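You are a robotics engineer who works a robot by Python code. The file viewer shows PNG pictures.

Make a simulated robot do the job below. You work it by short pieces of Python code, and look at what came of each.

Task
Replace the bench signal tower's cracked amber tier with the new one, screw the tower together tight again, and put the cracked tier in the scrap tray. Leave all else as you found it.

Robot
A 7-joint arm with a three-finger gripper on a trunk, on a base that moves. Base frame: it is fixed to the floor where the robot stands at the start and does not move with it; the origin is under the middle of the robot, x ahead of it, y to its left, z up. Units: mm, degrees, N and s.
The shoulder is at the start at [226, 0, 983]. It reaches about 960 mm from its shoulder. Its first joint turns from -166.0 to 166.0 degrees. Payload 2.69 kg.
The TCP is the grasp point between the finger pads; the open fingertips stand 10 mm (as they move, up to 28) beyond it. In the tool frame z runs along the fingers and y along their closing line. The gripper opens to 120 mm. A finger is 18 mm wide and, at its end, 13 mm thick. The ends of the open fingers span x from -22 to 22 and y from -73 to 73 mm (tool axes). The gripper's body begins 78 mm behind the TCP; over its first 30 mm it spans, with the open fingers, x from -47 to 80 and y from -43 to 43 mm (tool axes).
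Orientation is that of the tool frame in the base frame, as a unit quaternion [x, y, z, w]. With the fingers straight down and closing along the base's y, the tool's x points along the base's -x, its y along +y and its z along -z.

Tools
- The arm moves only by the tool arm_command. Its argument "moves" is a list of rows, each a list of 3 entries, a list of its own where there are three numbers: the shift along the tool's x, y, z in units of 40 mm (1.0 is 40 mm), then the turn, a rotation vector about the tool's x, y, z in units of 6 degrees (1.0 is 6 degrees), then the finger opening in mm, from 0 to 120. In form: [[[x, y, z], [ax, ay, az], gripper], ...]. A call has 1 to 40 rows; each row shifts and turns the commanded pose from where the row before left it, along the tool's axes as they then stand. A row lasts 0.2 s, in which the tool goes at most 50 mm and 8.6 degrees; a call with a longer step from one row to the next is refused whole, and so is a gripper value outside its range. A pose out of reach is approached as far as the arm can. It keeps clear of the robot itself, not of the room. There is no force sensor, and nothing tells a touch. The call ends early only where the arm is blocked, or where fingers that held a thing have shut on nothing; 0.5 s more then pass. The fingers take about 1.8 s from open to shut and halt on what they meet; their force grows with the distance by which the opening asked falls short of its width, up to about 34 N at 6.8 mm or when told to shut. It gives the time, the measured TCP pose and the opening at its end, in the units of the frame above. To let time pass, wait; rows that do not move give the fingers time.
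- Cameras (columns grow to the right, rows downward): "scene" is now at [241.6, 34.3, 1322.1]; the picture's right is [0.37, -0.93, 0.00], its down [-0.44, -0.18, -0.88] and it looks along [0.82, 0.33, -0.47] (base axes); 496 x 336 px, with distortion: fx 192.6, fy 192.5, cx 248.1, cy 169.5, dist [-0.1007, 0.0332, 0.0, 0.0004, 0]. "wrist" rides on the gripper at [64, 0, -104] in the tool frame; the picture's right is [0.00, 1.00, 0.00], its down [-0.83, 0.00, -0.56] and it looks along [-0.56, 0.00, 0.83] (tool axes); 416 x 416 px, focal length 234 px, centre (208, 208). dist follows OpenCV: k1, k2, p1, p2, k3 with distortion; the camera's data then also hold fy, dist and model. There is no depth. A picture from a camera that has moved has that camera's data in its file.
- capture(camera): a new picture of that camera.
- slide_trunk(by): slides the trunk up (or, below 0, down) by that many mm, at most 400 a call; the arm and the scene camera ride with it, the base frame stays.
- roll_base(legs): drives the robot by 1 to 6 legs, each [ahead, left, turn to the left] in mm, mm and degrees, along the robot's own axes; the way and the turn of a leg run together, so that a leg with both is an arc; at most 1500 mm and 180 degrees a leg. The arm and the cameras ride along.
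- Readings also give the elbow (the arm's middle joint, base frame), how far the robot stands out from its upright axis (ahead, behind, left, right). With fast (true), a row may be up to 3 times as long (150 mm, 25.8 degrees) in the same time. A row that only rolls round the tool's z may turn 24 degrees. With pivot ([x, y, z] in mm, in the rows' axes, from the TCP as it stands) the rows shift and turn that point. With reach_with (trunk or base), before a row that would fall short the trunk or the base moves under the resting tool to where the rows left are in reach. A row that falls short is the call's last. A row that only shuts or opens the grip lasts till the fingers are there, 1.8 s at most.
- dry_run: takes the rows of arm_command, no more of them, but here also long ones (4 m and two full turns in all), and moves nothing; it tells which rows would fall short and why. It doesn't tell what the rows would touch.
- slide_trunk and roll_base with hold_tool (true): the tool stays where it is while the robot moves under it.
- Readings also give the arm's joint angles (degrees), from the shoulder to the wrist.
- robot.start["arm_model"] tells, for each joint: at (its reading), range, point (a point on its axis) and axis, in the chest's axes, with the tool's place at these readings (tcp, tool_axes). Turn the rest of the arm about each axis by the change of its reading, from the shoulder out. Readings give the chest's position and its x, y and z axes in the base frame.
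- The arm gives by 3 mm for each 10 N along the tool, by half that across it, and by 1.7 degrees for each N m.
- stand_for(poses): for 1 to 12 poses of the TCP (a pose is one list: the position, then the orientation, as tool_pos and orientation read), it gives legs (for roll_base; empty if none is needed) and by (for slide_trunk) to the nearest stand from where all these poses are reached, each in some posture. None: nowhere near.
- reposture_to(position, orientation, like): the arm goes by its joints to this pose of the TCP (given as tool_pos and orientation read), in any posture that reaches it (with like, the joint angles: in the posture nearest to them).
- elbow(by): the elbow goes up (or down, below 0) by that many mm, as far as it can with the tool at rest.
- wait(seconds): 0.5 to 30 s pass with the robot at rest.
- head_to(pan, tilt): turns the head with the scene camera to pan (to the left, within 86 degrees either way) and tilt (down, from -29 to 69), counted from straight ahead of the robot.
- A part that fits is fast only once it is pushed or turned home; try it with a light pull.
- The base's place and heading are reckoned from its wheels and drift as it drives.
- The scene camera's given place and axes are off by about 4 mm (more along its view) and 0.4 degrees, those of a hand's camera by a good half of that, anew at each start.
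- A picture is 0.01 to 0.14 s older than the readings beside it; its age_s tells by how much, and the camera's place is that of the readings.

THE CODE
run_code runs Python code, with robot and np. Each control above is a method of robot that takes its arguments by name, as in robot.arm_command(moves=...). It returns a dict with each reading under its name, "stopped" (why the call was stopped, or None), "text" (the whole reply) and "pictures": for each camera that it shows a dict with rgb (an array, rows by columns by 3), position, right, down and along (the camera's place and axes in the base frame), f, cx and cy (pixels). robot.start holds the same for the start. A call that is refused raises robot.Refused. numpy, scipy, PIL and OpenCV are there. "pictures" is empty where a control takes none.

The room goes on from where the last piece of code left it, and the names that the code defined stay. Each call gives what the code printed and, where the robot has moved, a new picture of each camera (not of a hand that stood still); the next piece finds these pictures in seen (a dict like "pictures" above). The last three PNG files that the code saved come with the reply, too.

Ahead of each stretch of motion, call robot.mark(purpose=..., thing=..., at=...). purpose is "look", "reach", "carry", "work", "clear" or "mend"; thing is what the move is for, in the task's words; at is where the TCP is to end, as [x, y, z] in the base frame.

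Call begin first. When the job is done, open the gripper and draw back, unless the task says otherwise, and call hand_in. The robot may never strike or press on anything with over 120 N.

Request:
begin()

```text
The code runs in /workdir/runs/start0.
clock: 0.0
tool_pos: [312.2, 421.4, 999.8]
orientation: [0.0, 1.0, 0.0, 0.0]
grip_width: 119.9
joint angles: [-19.2, 114.9, -69.9, 104.0, -60.4, 101.6, -49.2]
elbow: [519.4, 135.7, 1144.7]
trunk travel left (down, up): [-560.0, 53.0]
robot x, y, heading: [-4.3, -1.9, 0.0]
stands out: [594.0, 306.0, 503.0, 306.0]
chest position: [125.1, -0.7, 982.8]
chest axes: [[1.0, 0.0, 0.0], [0.0, 1.0, 0.0], [0.0, 0.0, 1.0]]
head pan, tilt: [21.9, 28.3]
at 0 s; pictures: scene, wrist
```

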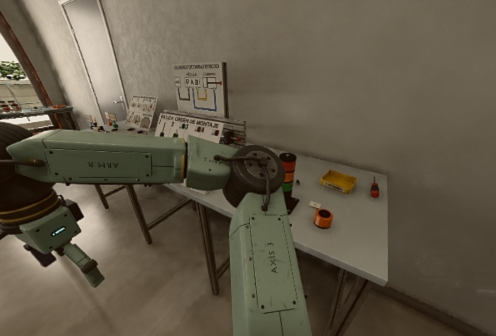

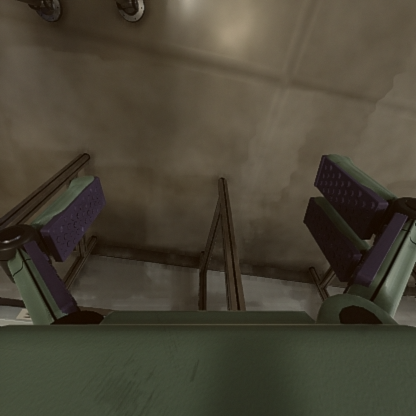

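```python
import cv2, json
from PIL import Image
s=robot.start
print({k:v for k,v in s.items() if k not in('pictures','text')})
for k,p in s['pictures'].items():
    print(k,{a:b for a,b in p.items() if a!='rgb'})
def save(p,name,box=None,sc=3):
    im=p['rgb'] if isinstance(p,dict) else p
    im=np.asarray(im).astype(np.uint8)
    if box: im=im[box[1]:box[3],box[0]:box[2]]
    Image.fromarray(im).resize((int(im.shape[1]*sc),int(im.shape[0]*sc)),Image.BICUBIC).save(name)
save(s['pictures']['scene'],'a.png',sc=3)
save(s['pictures']['scene'],'b.png',(240,120,420,260),7)
print([m for m in dir(robot) if not m.startswith('_')])
```

```text
{'stopped': None, 'clock': 0.0, 'tool_pos': [312.2, 421.4, 999.8], 'orientation': [0.0, 1.0, 0.0, 0.0], 'grip_width': 119.9, 'joint angles': [-19.2, 114.9, -69.9, 104.0, -60.4, 101.6, -49.2], 'elbow': [519.4, 135.7, 1144.7], 'trunk travel left (down, up)': [-560.0, 53.0], 'robot x, y, heading': [-4.3, -1.9, 0.0], 'stands out': [594.0, 306.0, 503.0, 306.0], 'chest position': [125.1, -0.7, 982.8], 'chest axes': [[1.0, 0.0, 0.0], [0.0, 1.0, 0.0], [0.0, 0.0, 1.0]], 'head pan, tilt': [21.9, 28.3], 'arm_model': {'at': [-19.22, 114.92, -69.9, 103.96, -60.38, 101.57, -49.18], 'range': [[-164.0, 164.0], [-66.0, 124.0], [-147.0, 147.0], [2.0, 147.0], [-164.0, 164.0], [-115.0, 115.0], [-172.0, 172.0]], 'point': [[100.0, 0.0, 100.0], [100.0, 0.0, 0.0], [192.5, 32.2, 45.5], [392.5, 137.1, 162.7], [344.4, 240.0, 202.9], [187.9, 421.7, 252.0], [187.9, 421.7, 182.0]], 'axis': [[0.0, 0.0, -1.0], [0.3293, -0.9442, 0.0], [0.8563, 0.2986, 0.4214], [-0.2605, -0.4548, 0.8517], [-0.6394, 0.7422, 0.2008], [-0.7576, -0.6527, 0.0001], [-0.0003, 0.0001, -1.0]], 'slides': [False, False, False, False, False, False, False], 'tcp': [187.8, 421.7, 16.6], 'tool_axes': [[-1.0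, 0.0014, 0.0003], [0.0014, 1.0, 0.0001], [-0.0003, 0.0001, -1.0]]}}
scene {'position': array([ 241.6,   34.3, 1322.1]), 'right': array([ 0.3726, -0.928 ,  0.    ]), 'down': array([-0.4395, -0.1765, -0.8807]), 'along': array([ 0.8173,  0.3282, -0.4737]), 'f': 192.6, 'cx': 248.1, 'cy': 169.5, 'fy': 192.5, 'dist': array([-0.1007,  0.0332,  0.    ,  0.0004,  0.    ]), 'model': 'radial', 'age_s': 0.037}
wrist {'position': array([ 250.3,  422.1, 1104.5]), 'right': array([-4.5e-03,  1.0e+00, -5.0e-04]), 'down': array([0.8304, 0.004 , 0.5572]), 'along': array([ 0.5572,  0.0021, -0.8304]), 'f': 234.2, 'cx': 208.0, 'cy': 208.0, 'age_s': 0.051}
['Refused', 'start']
at 0 s; pictures: a.png, b.png
```

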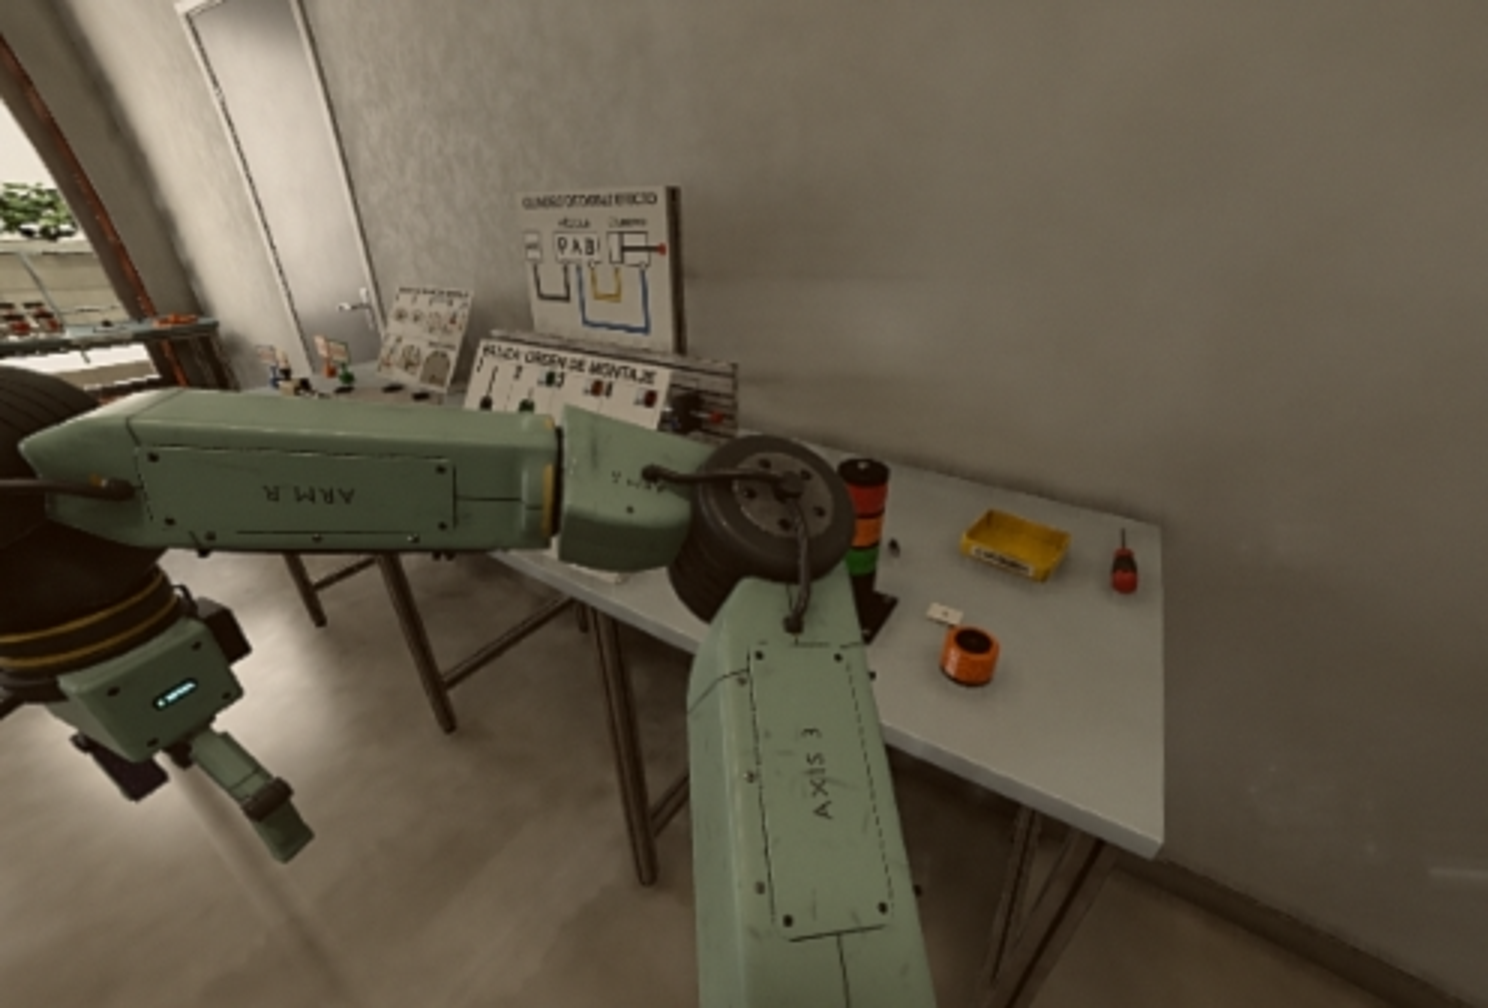

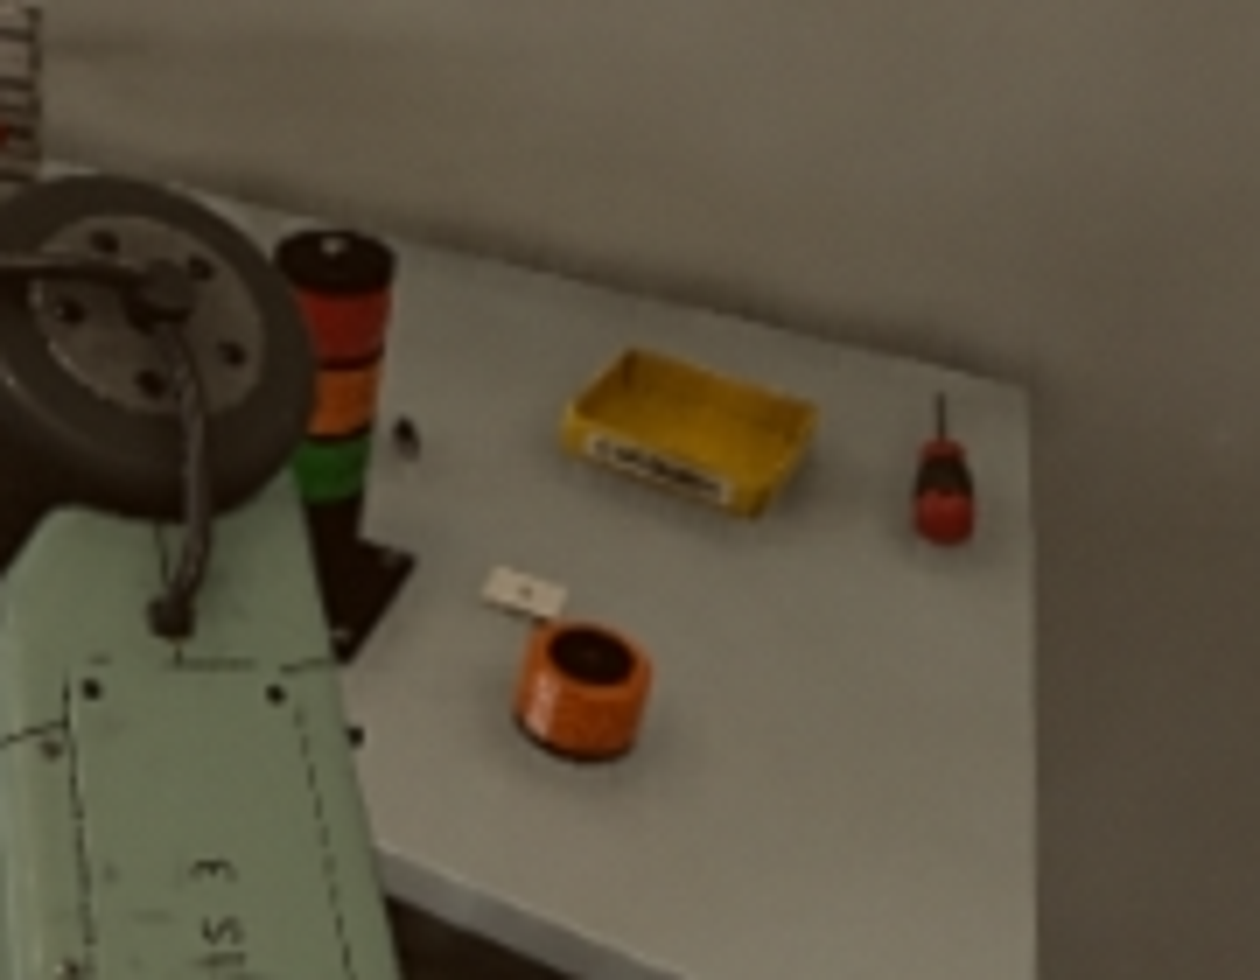

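```python
from scipy.spatial.transform import Rotation as Rot
def ray(p,u,v):
    K=np.array([[p['f'],0,p['cx']],[0,p.get('fy',p['f']),p['cy']],[0,0,1]],float)
    d=np.array(p.get('dist',np.zeros(5)),float)
    xy=cv2.undistortPointsIter(np.array([[[u,v]]],float),K,d,None,None,(cv2.TERM_CRITERIA_COUNT|cv2.TERM_CRITERIA_EPS,100,1e-9))[0,0]
    r=np.array(p['right'])*xy[0]+np.array(p['down'])*xy[1]+np.array(p['along'])
    return np.array(p['position'],float),r/np.linalg.norm(r)
def onz(p,u,v,z):
    o,r=ray(p,u,v); return o+r*(z-o[2])/r[2]
def proj(p,P):
    P=np.atleast_2d(np.array(P,float))-np.array(p['position'])
    C=np.stack([P@np.array(p['right']),P@np.array(p['down']),P@np.array(p['along'])],1)
    K=np.array([[p['f'],0,p['cx']],[0,p.get('fy',p['f']),p['cy']],[0,0,1]],float)
    d=np.array(p.get('dist',np.zeros(5)),float)
    return cv2.projectPoints(C,np.zeros(3),np.zeros(3),K,d)[0][:,0]
def tri(obs):
    A=np.zeros((3,3));b=np.zeros(3)
    for p,u,v in obs:
        o,r=ray(p,u,v);M=np.eye(3)-np.outer(r,r);A+=M;b+=M@o
    X=np.linalg.solve(A,b)
    return X,[np.round(proj(p,X)[0]-[u,v],2) for p,u,v in obs]
np.set_printoptions(precision=2,suppress=True)
S0=s['pictures']['scene'];W0=s['pictures']['wrist']
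for z in (700,750,800,850,900):
    print(z,[ (n,onz(S0,u,v,z)[:2]) for n,u,v in [('tier',323,223),('tray',338,186),('sd',374.5,193),('FR',387,280),('BR',387,175),('edge',230,214)]])
print(onz(S0,215,294,0),onz(S0,150,243,0),onz(W0,222,179,0),onz(W0,87,155,0))
for z in (700,750,800,850,900): print(onz(W0,100,255,z),onz(W0,300,281,z))
```

```text
700 [('tier', array([963.9 , -43.73])), ('tray', array([1321.83, -112.33])), ('sd', array([1320.81, -314.84])), ('FR', array([ 753.25, -269.96])), ('BR', array([1592.28, -436.55])), ('edge', array([864.83, 378.02]))]
750 [('tier', array([905.84, -37.46])), ('tray', array([1235.01, -100.54])), ('sd', array([1234.08, -286.78])), ('FR', array([ 712.12, -245.5 ])), ('BR', array([1483.73, -398.71])), ('edge', array([814.74, 350.4 ]))]
800 [('tier', array([847.79, -31.19])), ('tray', array([1148.19,  -88.76])), ('sd', array([1147.34, -258.71])), ('FR', array([ 671.  , -221.05])), ('BR', array([1375.17, -360.87])), ('edge', array([764.65, 322.77]))]
850 [('tier', array([789.74, -24.91])), ('tray', array([1061.37,  -76.97])), ('sd', array([1060.6 , -230.65])), ('FR', array([ 629.88, -196.6 ])), ('BR', array([1266.61, -323.02])), ('edge', array([714.56, 295.14]))]
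900 [('tier', array([731.68, -18.64])), ('tray', array([974.54, -65.19])), ('sd', array([ 973.86, -202.59])), ('FR', array([ 588.76, -172.14])), ('BR', array([1158.05, -285.18])), ('edge', array([664.47, 267.52]))]
[803.6  499.42   0.  ] [ 956.91 1238.25    0.  ] [807.94 497.48   0.  ] [ 679.52 -173.28    0.  ]
[659.06 164.07 700.  ] [751.69 666.05 700.  ]
[608.54 195.96 750.  ] [689.71 635.89 750.  ]
[558.01 227.86 800.  ] [627.74 605.74 800.  ]
[507.48 259.75 850.  ] [565.76 575.58 850.  ]
[456.96 291.65 900.  ] [503.78 545.43 900.  ]
at 0 s; pictures: none, as the robot has not moved
```

```python
def show(r):
    print({k:v for k,v in r.items() if k in('stopped','clock','tool_pos','orientation','grip_width','joint angles','elbow','robot x, y, heading','trunk travel left (down, up)','chest position','head pan, tilt','stands out')})
robot.mark(purpose="look",thing="signal tower and its assembly card",at=[312,421,1000])
r=robot.elbow(by=-200);show(r)
S1=robot.capture(camera='scene')['pictures']['scene']
save(S1,'a.png',(130,50,400,290),5)
save(S1,'b.png',(140,100,260,200),10)
```

```text
{'stopped': None, 'clock': 0.9, 'tool_pos': [312.3, 421.6, 999.4], 'orientation': [0.001, 1.0, 0.001, -0.002], 'grip_width': 119.9, 'joint angles': [-25.5, 101.7, -60.5, 104.0, -69.7, 114.6, -42.8], 'elbow': [528.8, 177.8, 1075.1], 'trunk travel left (down, up)': [-560.0, 53.0], 'robot x, y, heading': [-4.3, -1.9, 0.0], 'stands out': [597.0, 306.0, 504.0, 306.0], 'chest position': [125.2, -0.5, 982.5], 'head pan, tilt': [21.9, 28.3]}
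at 1 s; pictures: scene, wrist, a.png, b.png
```

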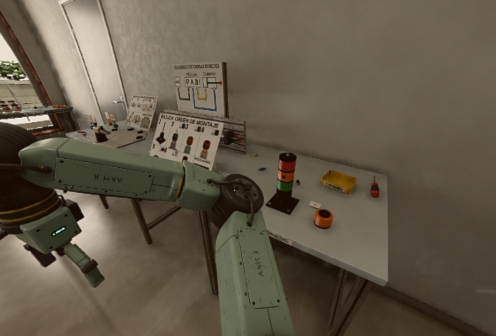

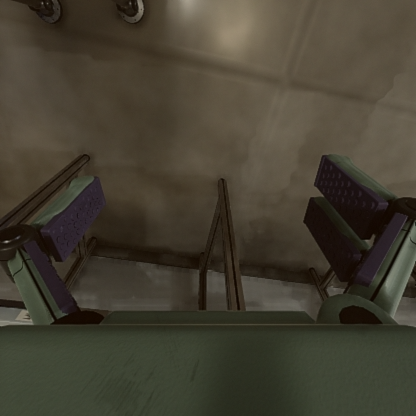

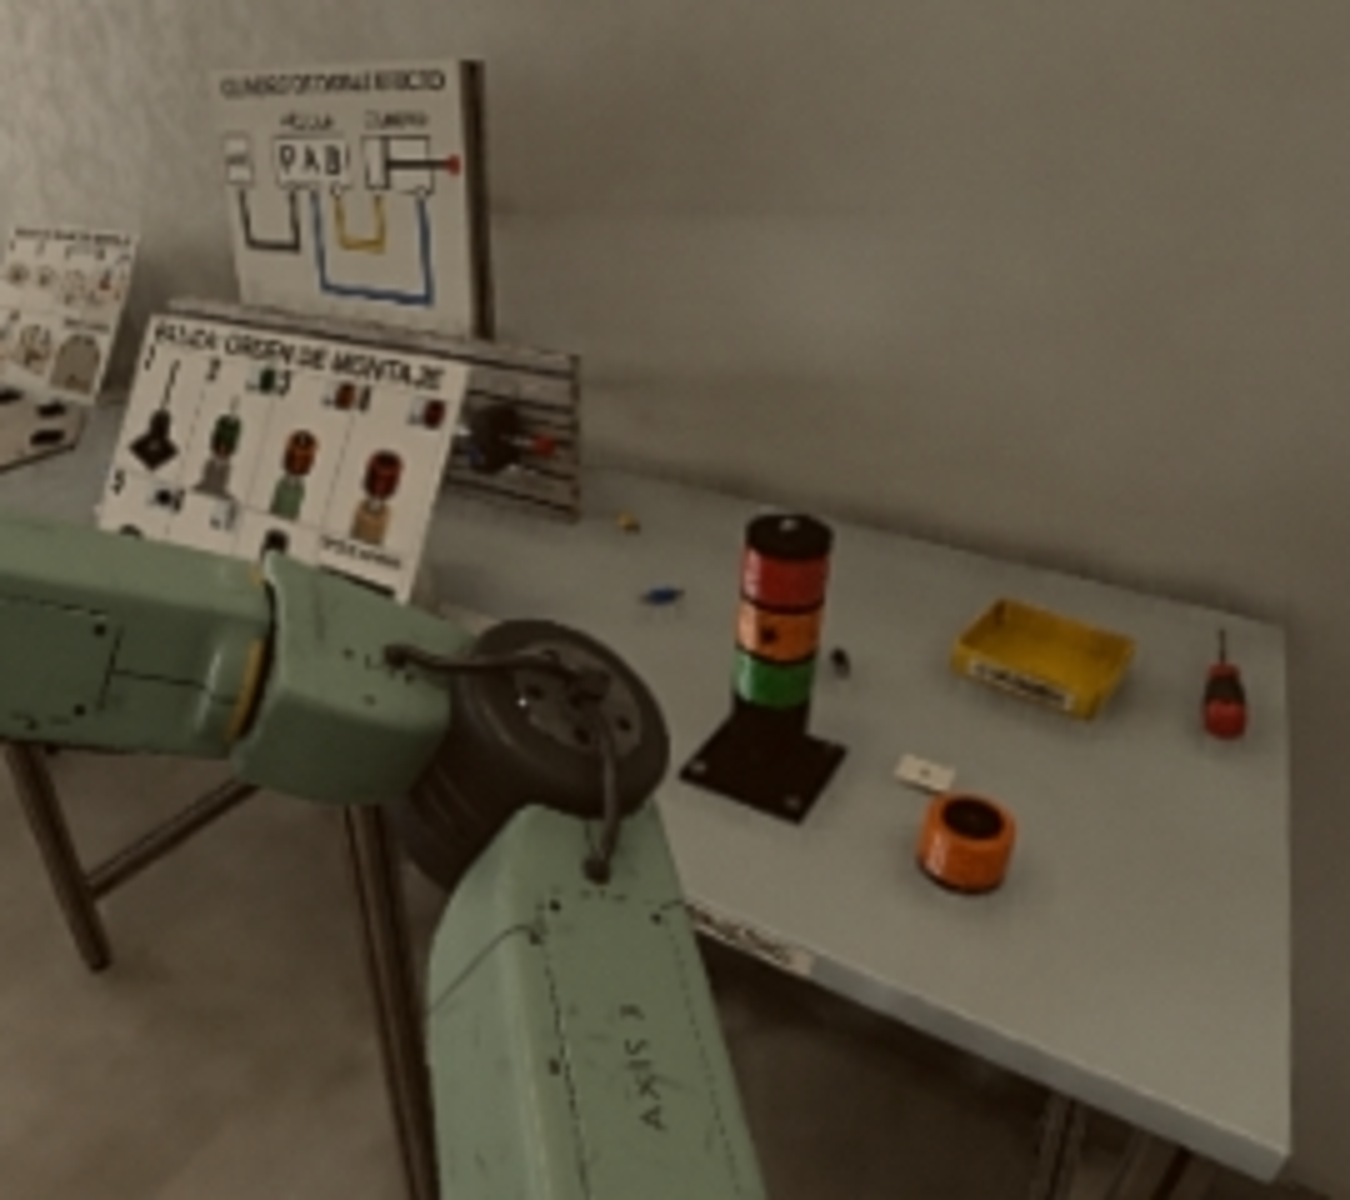

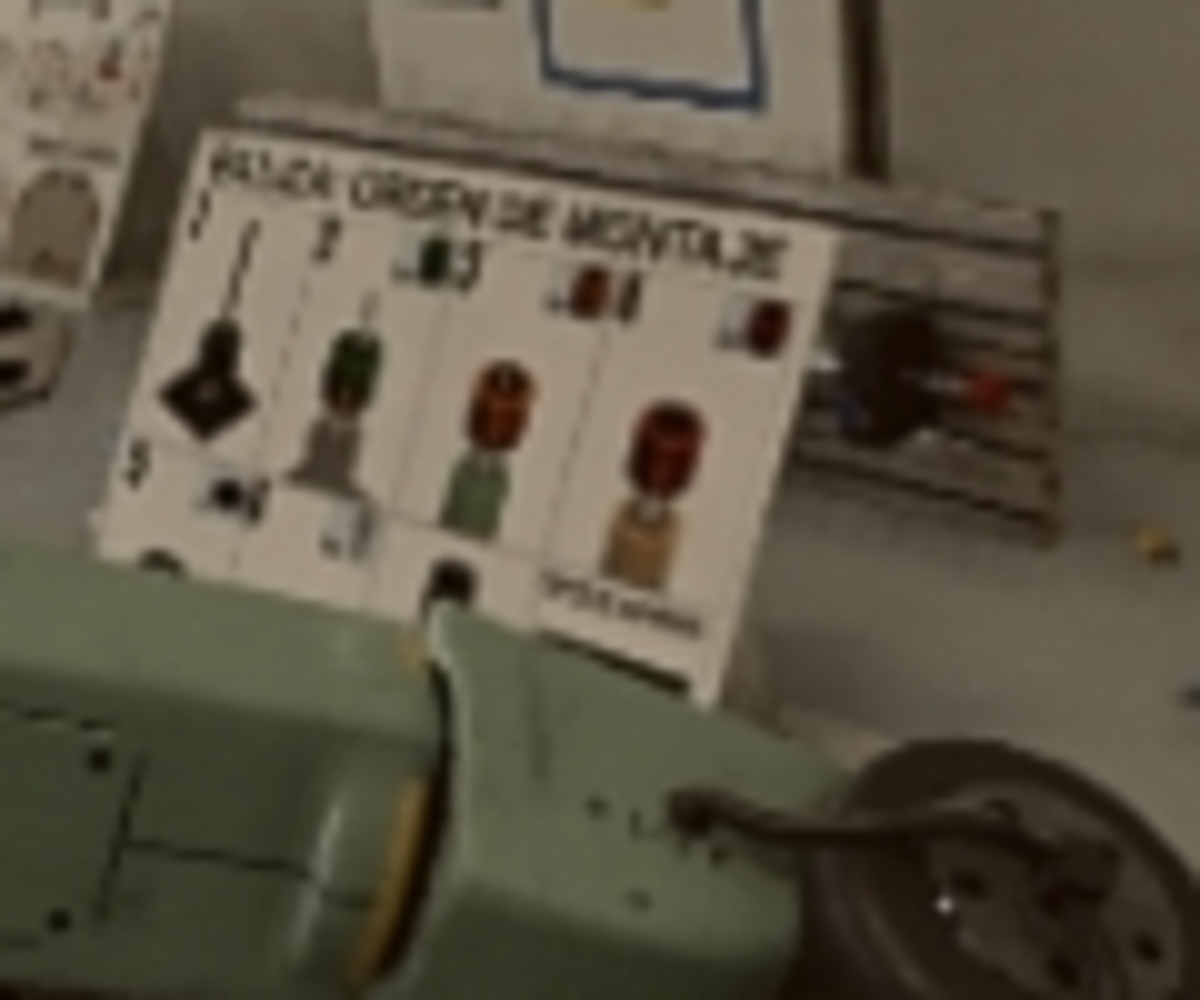

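```python
print('wall',onz(W0,100,249,0),onz(W0,300,274,0),onz(S1,400,302,0),onz(S1,460,333,0))
for z in (750,800,850):
    c=[onz(S1,130+u/5,50+v/5,z) for u,v in [(682,772),(798,820),(846,750)]]
    print(z,np.array(c),np.linalg.norm(c[0]-c[1]),np.linalg.norm(c[2]-c[1]))
    ctr=(c[0]+c[2])/2
    o,rr=ray(S1,130+790/5,50+526/5); t=np.linalg.norm(ctr[:2]-o[:2])/np.linalg.norm(rr[:2]); print(' ctr',ctr,'top',o+rr*t)
    print(' sd',onz(S1,130+1224/5,50+725/5,z+18),onz(S1,130+1222/5,50+665/5,z+18),onz(S1,130+1221/5,50+630/5,z+18))
AM=s['arm_model']
q0=np.array(AM['at']);PT=np.array(AM['point']);AX=np.array(AM['axis']);AX/=np.linalg.norm(AX,axis=1)[:,None];RNG=np.array(AM['range'])
def fk(q,full=False):
    R=np.eye(3);t=np.zeros(3);pts=[];axs=[]
    for i in range(7):
        pts.append(R@PT[i]+t);axs.append(R@AX[i])
        Ri=Rot.from_rotvec(AX[i]*np.radians(q[i]-q0[i])).as_matrix()
        t=R@(PT[i]-Ri@PT[i])+t;R=R@Ri
    p=R@np.array(AM['tcp'])+t;Rt=R@np.array(AM['tool_axes']).T
    return (p,Rt,np.array(pts),np.array(axs)) if full else (p,Rt)
print(fk(np.zeros(7),True))
print(fk(r['joint angles'])[0]+r['chest position'])
print(robot.dry_run(moves=[[[-5,0,-2],[0,0,0],120]]))
```

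```text
wall [1312.62 -268.9     0.  ] [1544.81 1071.54    0.  ] [1187.94 -660.18    0.  ] [1132.53 -920.64    0.  ]
750 [[ 938.48  221.51  750.  ]
 [ 911.38  106.02  750.  ]
 [1029.39   82.29  750.  ]] 118.62692259166394 120.37169184241543
 ctr [983.94 151.9  750.  ] top [983.76 153.03 995.33]
 sd [1183.07 -274.8   768.  ] [1311.62 -293.03  768.  ] [1400.03 -305.94  768.  ]
800 [[877.56 205.17 800.  ]
 [852.83  99.78 800.  ]
 [960.52  78.12 800.  ]] 108.25380938847543 109.84601049907734
 ctr [919.04 141.64 800.  ] top [ 918.88  142.67 1023.88]
 sd [1098.09 -246.87  818.  ] [1215.03 -263.45  818.  ] [1295.46 -275.19  818.  ]
850 [[816.64 188.82 850.  ]
 [794.28  93.53 850.  ]
 [891.65  73.95 850.  ]] 97.88069618528688 99.32032915573903
 ctr [854.15 131.39 850.  ] top [ 854.    132.32 1052.43]
 sd [1013.11 -218.94  868.  ] [1118.44 -233.87  868.  ] [1190.89 -244.45  868.  ]
(array([ 100.11,   -0.05, -955.35]), array([[-1., -0.,  0.],
       [-0.,  1., -0.],
       [-0., -0., -1.]]), array([[ 100.  ,    0.  ,  100.  ],
       [ 100.  ,    0.  ,    0.  ],
       [  99.99,   -0.06, -108.  ],
       [ 135.36,   -0.06, -359.97],
       [ 100.05,   -0.04, -475.17],
       [ 100.13,   -0.02, -719.95],
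       [ 100.15,   -0.02, -789.95]]), array([[ 0.,  0., -1.],
       [ 0., -1.,  0.],
       [ 0., -0., -1.],
       [ 0., -1.,  0.],
       [ 0., -0., -1.],
       [ 0., -1.,  0.],
       [ 0., -0., -1.]]))
[313.08 421.07 998.91]
{'stopped': None, 'text': 'every row is in reach', 'every row is in reach': '', 'pictures': {}}
at 1 s; pictures: scene, wrist
```

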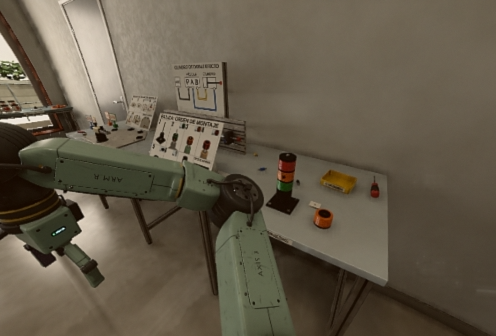

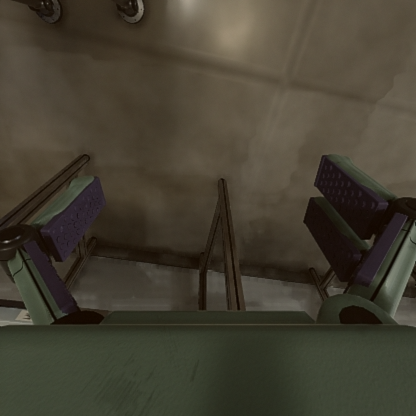

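```python
from scipy.spatial.transform import Slerp
from scipy.optimize import least_squares
last=r
def cur():
    return np.array(last['tool_pos'],float),Rot.from_quat(last['orientation'])
RD=Rot.from_quat([0,1,0,0])
def ori(yaw=0,tilt=0,roll=0):
    # fingers down, leaned by tilt toward heading yaw, then rolled about the tool z
    return Rot.from_euler('z',yaw,degrees=True)*Rot.from_euler('y',-tilt,degrees=True)*RD*Rot.from_euler('z',roll,degrees=True)
def poses2rows(P,Rs,G,p0,R0):
    rows=[]
    for p,R,g in zip(P,Rs,G):
        d=R0.inv().apply(p-p0)/40; w=np.degrees((R0.inv()*R).as_rotvec())/6
        rows.append([[float(x) for x in d],[float(x) for x in w],float(np.clip(g,0,120))]);p0,R0=p,R
    return rows
gcmd=120.
def plan(wps,v=40,w=7.5,blend=40,start=None,g0=None,ease=True):
    # wps: (pos, rot or None, grip or None[, speed]); rounded corners, eased ends
    p0,R0=start or cur(); g=gcmd if g0 is None else g0
    Ps=[p0];Rs=[R0];Gs=[g];T=[0]
    for wp in wps:
        p=np.array(wp[0],float);R=wp[1] if wp[1] is not None else Rs[-1];gg=wp[2] if len(wp)>2 and wp[2] is not None else Gs[-1]
        vv=wp[3] if len(wp)>3 else v
        T.append(T[-1]+max(np.linalg.norm(p-Ps[-1])/vv,np.degrees((Rs[-1].inv()*R).magnitude())/w,1e-3))
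        Ps.append(p);Rs.append(R);Gs.append(gg)
    T=np.array(T);Ps=np.array(Ps)
    Q=[Rs[0].as_quat()]
    for R in Rs[1:]:
        q=R.as_quat();Q.append(q if q@Q[-1]>0 else -q)
    sl=Slerp(T,Rot.from_quat(Q))
    lin=lambda t:np.array([np.interp(t,T,Ps[:,k]) for k in range(3)])
    def pos(t):
        for i in range(1,len(T)-1):
            la=np.linalg.norm(Ps[i]-Ps[i-1])+1e-9;lb=np.linalg.norm(Ps[i+1]-Ps[i])+1e-9
            a=min(blend/la,.5)*(T[i]-T[i-1]);b=min(blend/lb,.5)*(T[i+1]-T[i])
            if T[i]-a<t<T[i]+b:
                u=.5*(t-T[i]+a)/a if t<T[i] else .5+.5*(t-T[i])/b
                return (1-u)**2*lin(T[i]-a)+2*u*(1-u)*Ps[i]+u*u*lin(T[i]+b)
        return lin(t)
    n=int(np.ceil(T[-1]+(1 if ease and T[-1]>1.5 else 0)-1e-6));n=max(n,1)
    wt=np.ones(n)
    if ease and T[-1]>1.5: wt[0]=wt[-1]=.5
    ts=np.minimum(np.cumsum(wt)/wt.sum()*T[-1],T[-1])
    P=[pos(t) for t in ts];RR=[sl(t) for t in ts];G=[np.interp(t,T,Gs) for t in ts]
    return poses2rows(P,RR,G,p0,R0),P,RR,G
CMD=None
def go(wps,dry=False,**kw):
    global last,gcmd,CMD
    extra={k:kw.pop(k) for k in ('reach_with',) if k in kw}
    rows,P,RR,G=plan(wps,**kw)
    if dry:
        print(len(rows),robot.dry_run(moves=rows[:40])['text']);return
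    for i in range(0,len(rows),40):
        last=robot.arm_command(moves=rows[i:i+40],**extra)
        if last['stopped']:break
    gcmd=G[-1];CMD=(P[-1],RR[-1])
    p,R=cur();print('rows',len(rows),'err',p-P[-1],np.degrees((R*RR[-1].inv()).as_rotvec()));show(last)
    return last
def ik(p,R,qref,chest=None,head=None,wq=0.02):
    chest=np.array(last['chest position'] if chest is None else chest,float);h=last['robot x, y, heading'][2] if head is None else head
    Rc=Rot.from_euler('z',h,degrees=True);pl=Rc.inv().apply(np.array(p)-chest);Rl=(Rc.inv()*R).as_matrix()
    qref=np.clip(np.array(qref,float),RNG[:,0]+.01,RNG[:,1]-.01)
    def f(q):
        a,B=fk(q);return np.r_[a-pl,300*Rot.from_matrix(B@Rl.T).as_rotvec(),wq*(q-qref)]
    so=least_squares(f,qref,bounds=(RNG[:,0],RNG[:,1]));return so.x,np.linalg.norm(so.fun[:6])
def wcam(p,R):
    return dict(position=np.array(p)+R.apply([64,0,-104]),right=R.apply([0,1,0]),down=R.apply([-.8304,0,-.5572]),along=R.apply([-.5572,0,.8304]),f=234.2,cx=208,cy=208)
print('card foot',onz(S1,140+78,100+72,850),onz(S1,208,178,850))
for u,v in [(160,113),(224,123)]: print(onz(S1,u,v,1050),onz(S1,u,v,1080))
go([([600,400,1060],ori(20,35),120)],dry=True)
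print(ik([600,400,1060],ori(20,35),last['joint angles'],chest=[125,0,1035]))
print(proj(wcam([600,400,1060],ori(20,35)),[[850,400,860],[870,700,860],[900,400,1080],[920,700,1080],[854,131,1050],[854,131,850]]))
```

```text
card foot [973.79 492.52 850.  ] [903.73 507.59 850.  ]
[1254.38 1104.67 1050.  ] [1142.62  986.56 1080.  ]
[1160.23  545.55 1050.  ] [1058.86  489.16 1080.  ]
9 every row is in reach
(array([   2.83,  108.3 ,  -69.8 ,  107.22, -101.69,  100.62,  -97.06]), np.float64(0.0066801851386590885))
[[159.54 147.57]
 [292.32 180.04]
 [144.39 279.62]
 [290.26 283.98]
 [-95.1  242.59]
 [-29.76 104.55]]
at 1 s; pictures: scene, wrist
```

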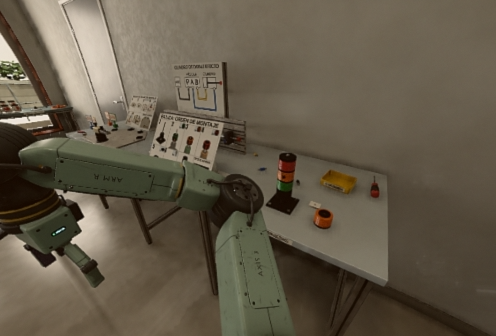

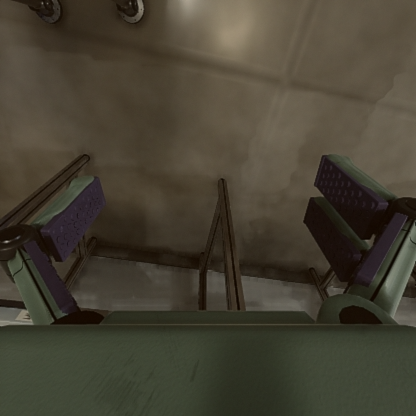

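```python
print(proj(wcam([740,480,1060],ori(35,40)),[[950,490,860],[1030,950,860],[1060,490,1080],[1140,980,1080]]))
print(ik([740,480,1060],ori(35,40),last['joint angles'],chest=[125,0,1035]))
robot.mark(purpose="look",thing="assembly card of the signal tower",at=[740,480,1060])
last=robot.slide_trunk(by=53);show(last)
go([([740,480,1060],ori(35,40),120)])
W2=robot.capture(camera='wrist')['pictures']['wrist'];S2=robot.capture(camera='scene')['pictures']['scene']
save(W2['rgb'][::-1,::-1],'a.png',sc=3.5)
```

```text
[[132.53 108.83]
 [285.04 188.28]
 [ 98.13 263.68]
 [267.7  269.38]]
(array([  -2.2 ,  106.79,  -78.13,   81.53, -105.98,   78.49, -128.28]), np.float64(0.01077687858547876))
{'stopped': None, 'clock': 2.2, 'tool_pos': [314.1, 422.2, 1051.8], 'orientation': [0.0, 1.0, 0.0, 0.0], 'grip_width': 119.9, 'joint angles': [-25.8, 101.3, -60.3, 104.0, -70.1, 115.1, -42.6], 'elbow': [528.0, 176.9, 1123.4], 'trunk travel left (down, up)': [-613.0, 0.0], 'robot x, y, heading': [-4.3, -1.9, 0.0], 'stands out': [597.0, 306.0, 503.0, 306.0], 'chest position': [125.3, 1.1, 1036.7], 'head pan, tilt': [21.9, 28.3]}
rows 12 err [ 0.2 -0.9  2.3] [ 0.1  -0.07 -0.16]
{'stopped': None, 'clock': 5.1, 'tool_pos': [740.2, 479.1, 1062.3], 'orientation': [-0.281, 0.896, 0.103, 0.327], 'grip_width': 119.9, 'joint angles': [-2.9, 103.6, -74.4, 82.0, -109.6, 81.8, -128.8], 'elbow': [572.7, 51.2, 1130.9], 'trunk travel left (down, up)': [-613.0, 0.0], 'robot x, y, heading': [-4.3, -1.9, 0.0], 'stands out': [791.0, 306.0, 552.0, 306.0], 'chest position': [125.1, 1.0, 1036.5], 'head pan, tilt': [21.9, 28.3]}
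at 5 s; pictures: scene, wrist, a.png
```

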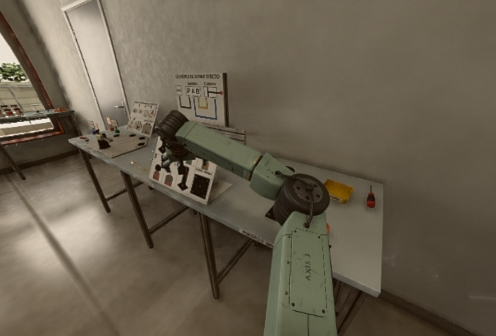

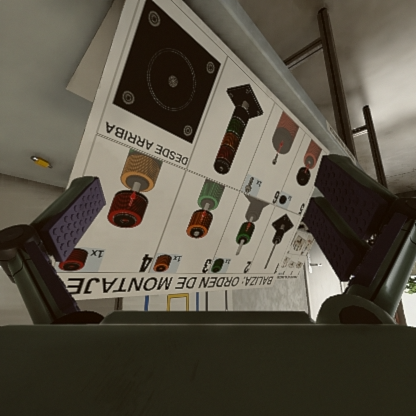

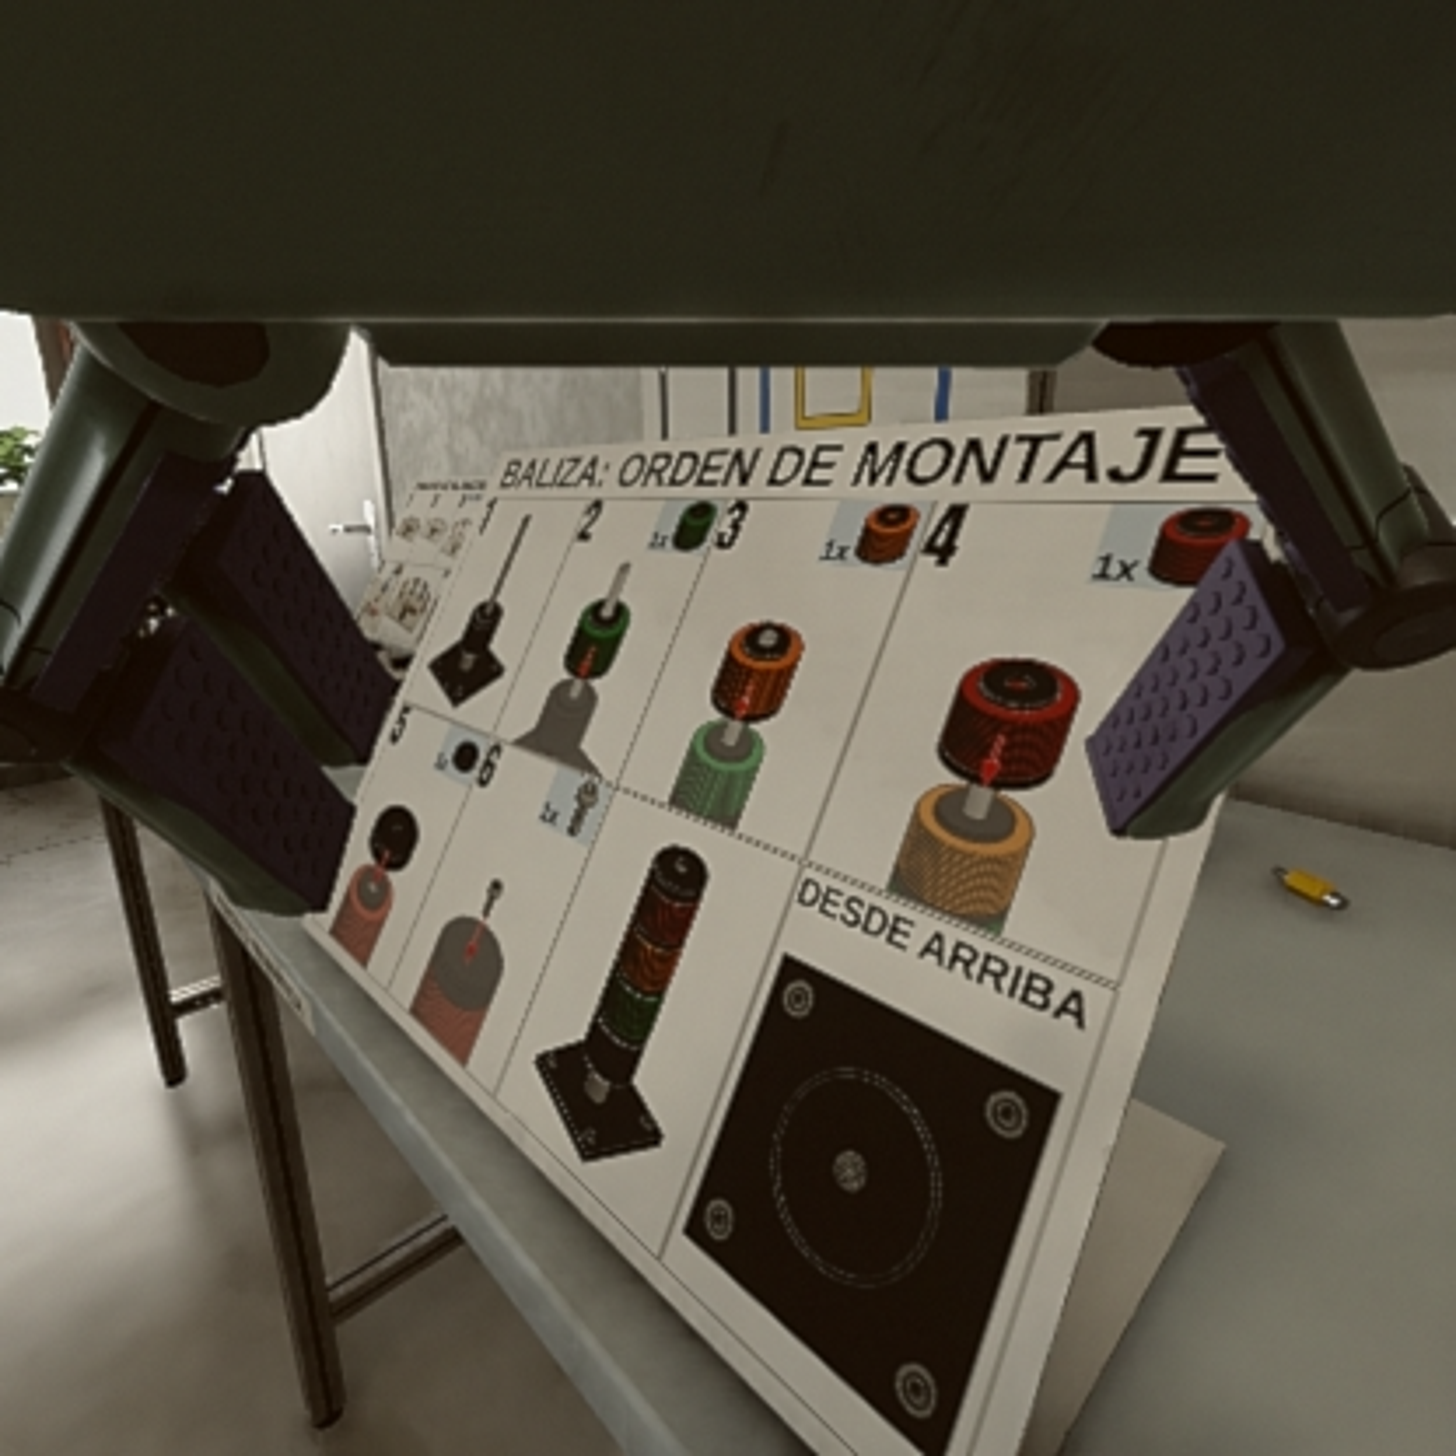

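```python
im=W2['rgb'][::-1,::-1].astype(np.uint8)
src=np.float32([[787,953],[1062,1095],[933,1490],[684,1226]])/3.5
# use the panel frame instead: corners of the rows
src=np.float32([[483,500],[1262,500],[1118,988],[404,706]])/3.5
dst=np.float32([[20,20],[1620,20],[1620,520],[20,520]])
H=cv2.getPerspectiveTransform(src,dst)
w_=cv2.warpPerspective(im,H,(1660,1060),flags=cv2.INTER_CUBIC)
g=(255*(w_/255.)**0.7).astype(np.uint8)
Image.fromarray(g).save('a.png')
save((255*(im/255.)**0.7),'b.png',(90,200,290,380),7)
save(S2,'c.png',(130,100,400,300),5)
```

```text
at 5 s; pictures: a.png, b.png, c.png
```

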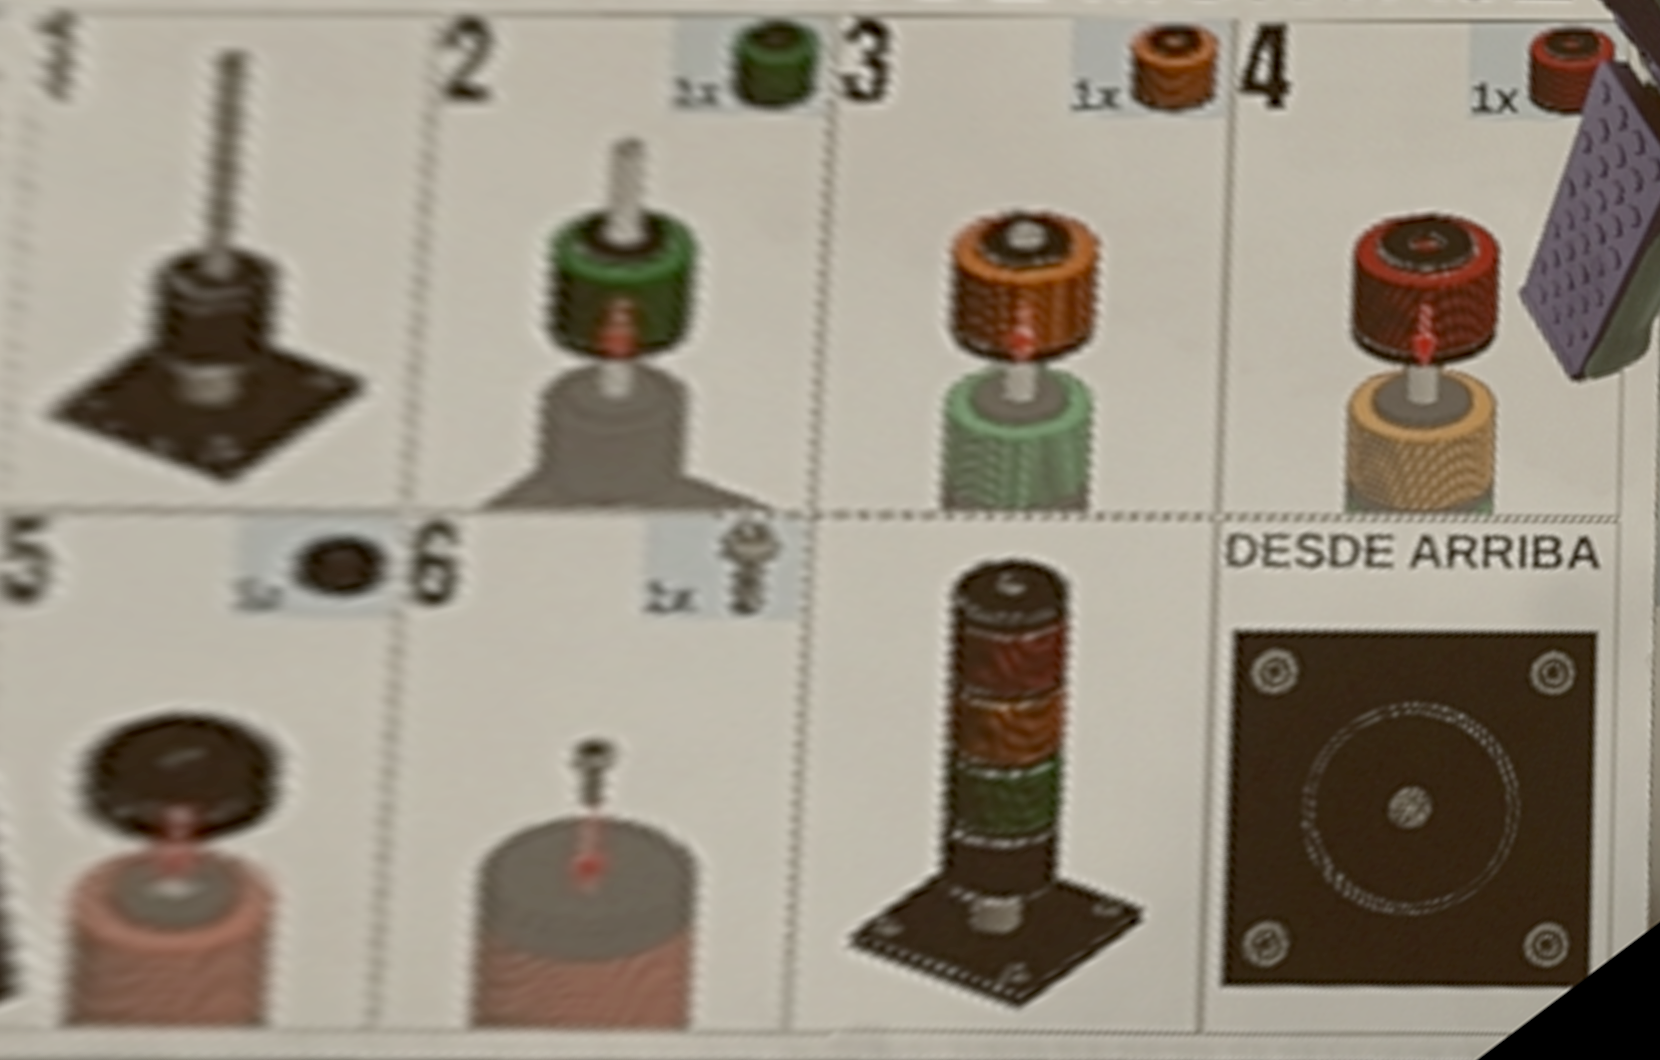

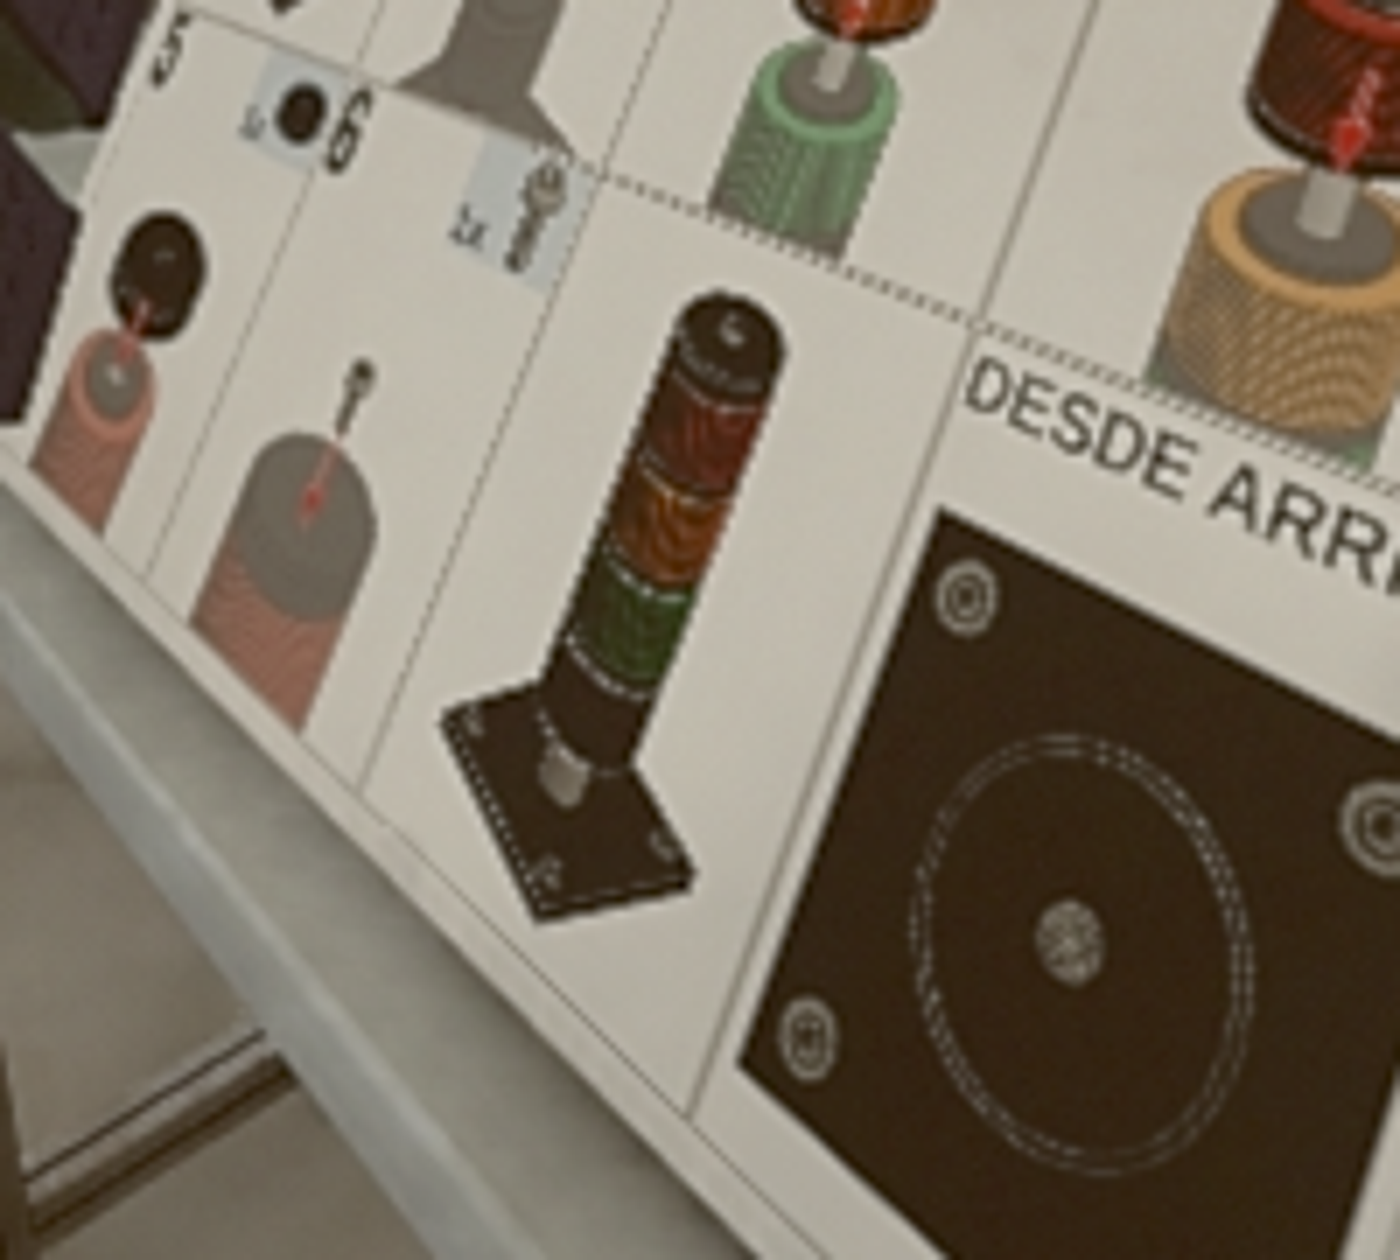

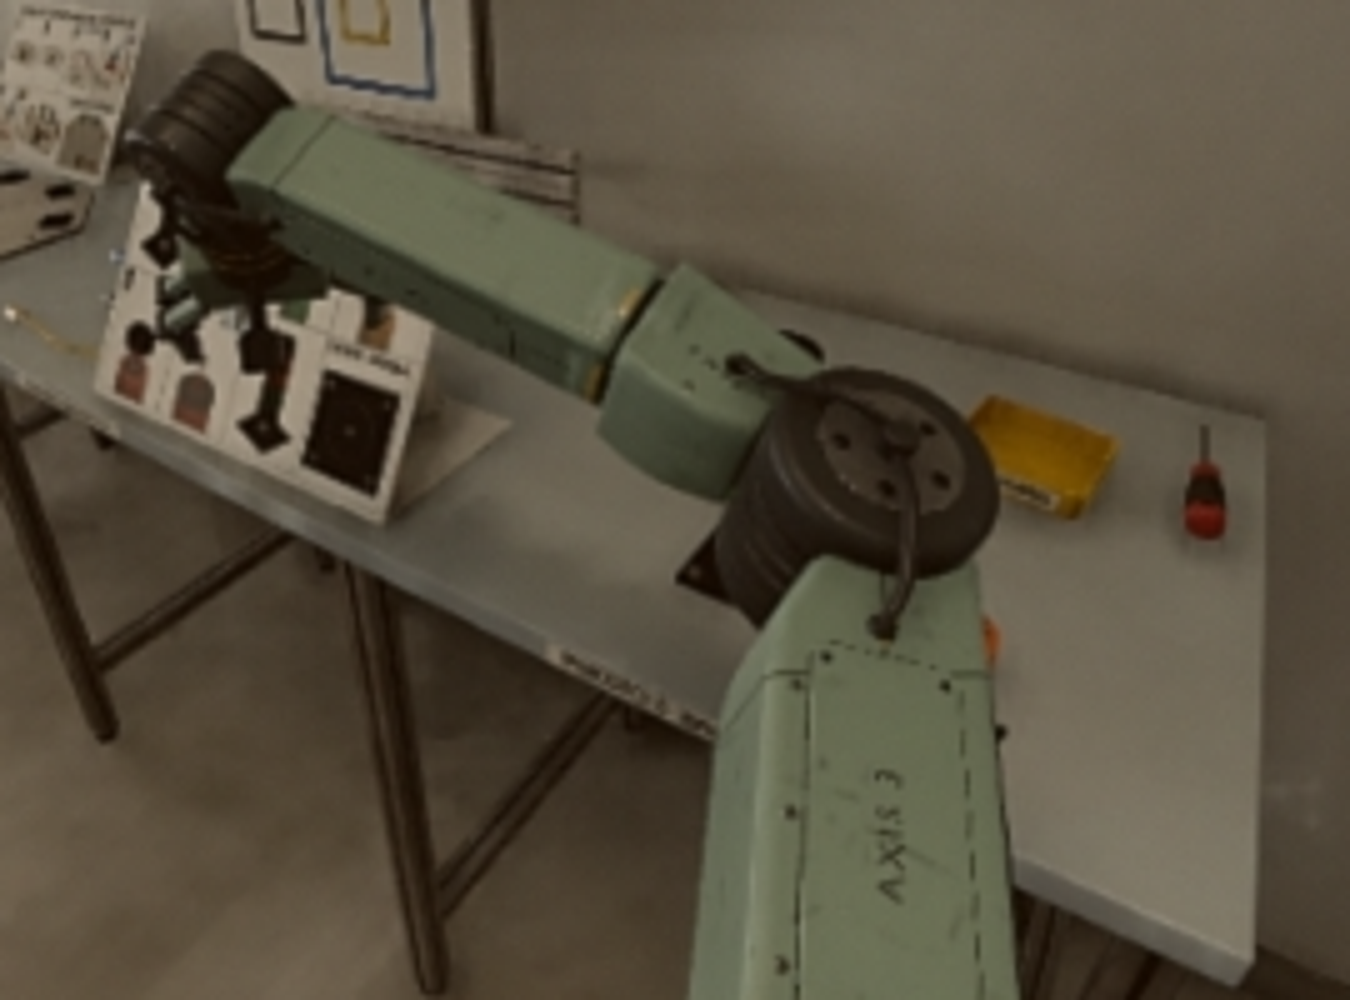

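```python
fl=lambda u,v,sc=3.5:(416-u/sc,416-v/sc)
for a,b in [((1225,1143),(510,424)),((787,953),(326,368)),((1062,1095),(402,392)),((684,1226),(302,460)),((587,1162),(262,455))]:
    print(tri([(W2,*fl(*a)),(S2,130+b[0]/5,100+b[1]/5)]))
for a,b in [((682,772),(676,578)),((1224,725),(1205,523)),((1221,630),(1206,425)),((1288,1150),(1253,957)),((1136,648),(1119,440))]:
    print(tri([(S1,130+a[0]/5,50+a[1]/5),(S2,130+b[0]/5,100+b[1]/5)]))
print(tri([(W2,*fl(505,478)),(S1,140+21.5,100+17)]),tri([(W2,*fl(1210,455)),(S1,140+77.5,100+26)]))
```

```text
(array([954.16, 404.88, 863.52]), [array([ 0.68, -2.93]), array([ 0.19, -0.73])])
(array([844.2 , 530.52, 956.08]), [array([ 0.66, -1.78]), array([ 0.11, -0.44])])
(array([828.73, 441.96, 957.68]), [array([ 0.14, -0.39]), array([ 0.02, -0.07])])
(array([804.29, 541.66, 876.71]), [array([ 0.13, -0.05]), array([ 0.02, -0.01])])
(array([818.45, 600.81, 857.54]), [array([0.98, 0.03]), array([ 0.26, -0.01])])
(array([770.28, 177.38, 887.9 ]), [array([-0.27, -0.03]), array([0.25, 0.04])])
(array([1057.54, -233.43,  841.88]), [array([-0.02, -0.01]), array([0.02, 0.02])])
(array([1217.46, -252.72,  855.24]), [array([0.1 , 0.03]), array([-0.09, -0.02])])
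(array([ 632.64, -199.59,  846.93]), [array([0.13, 0.09]), array([-0.12, -0.07])])
(array([1207.74, -177.15,  823.96]), [array([-0.35, -0.12]), array([0.34, 0.14])])
(array([ 970.64,  798.56, 1106.66]), [array([ 0.44, -0.11]), array([ 0.15, -0.06])]) (array([ 912.99,  439.77, 1108.71]), [array([-0.6 , -0.96]), array([-0.16, -0.21])])
at 5 s; pictures: none, as the robot has not moved
```

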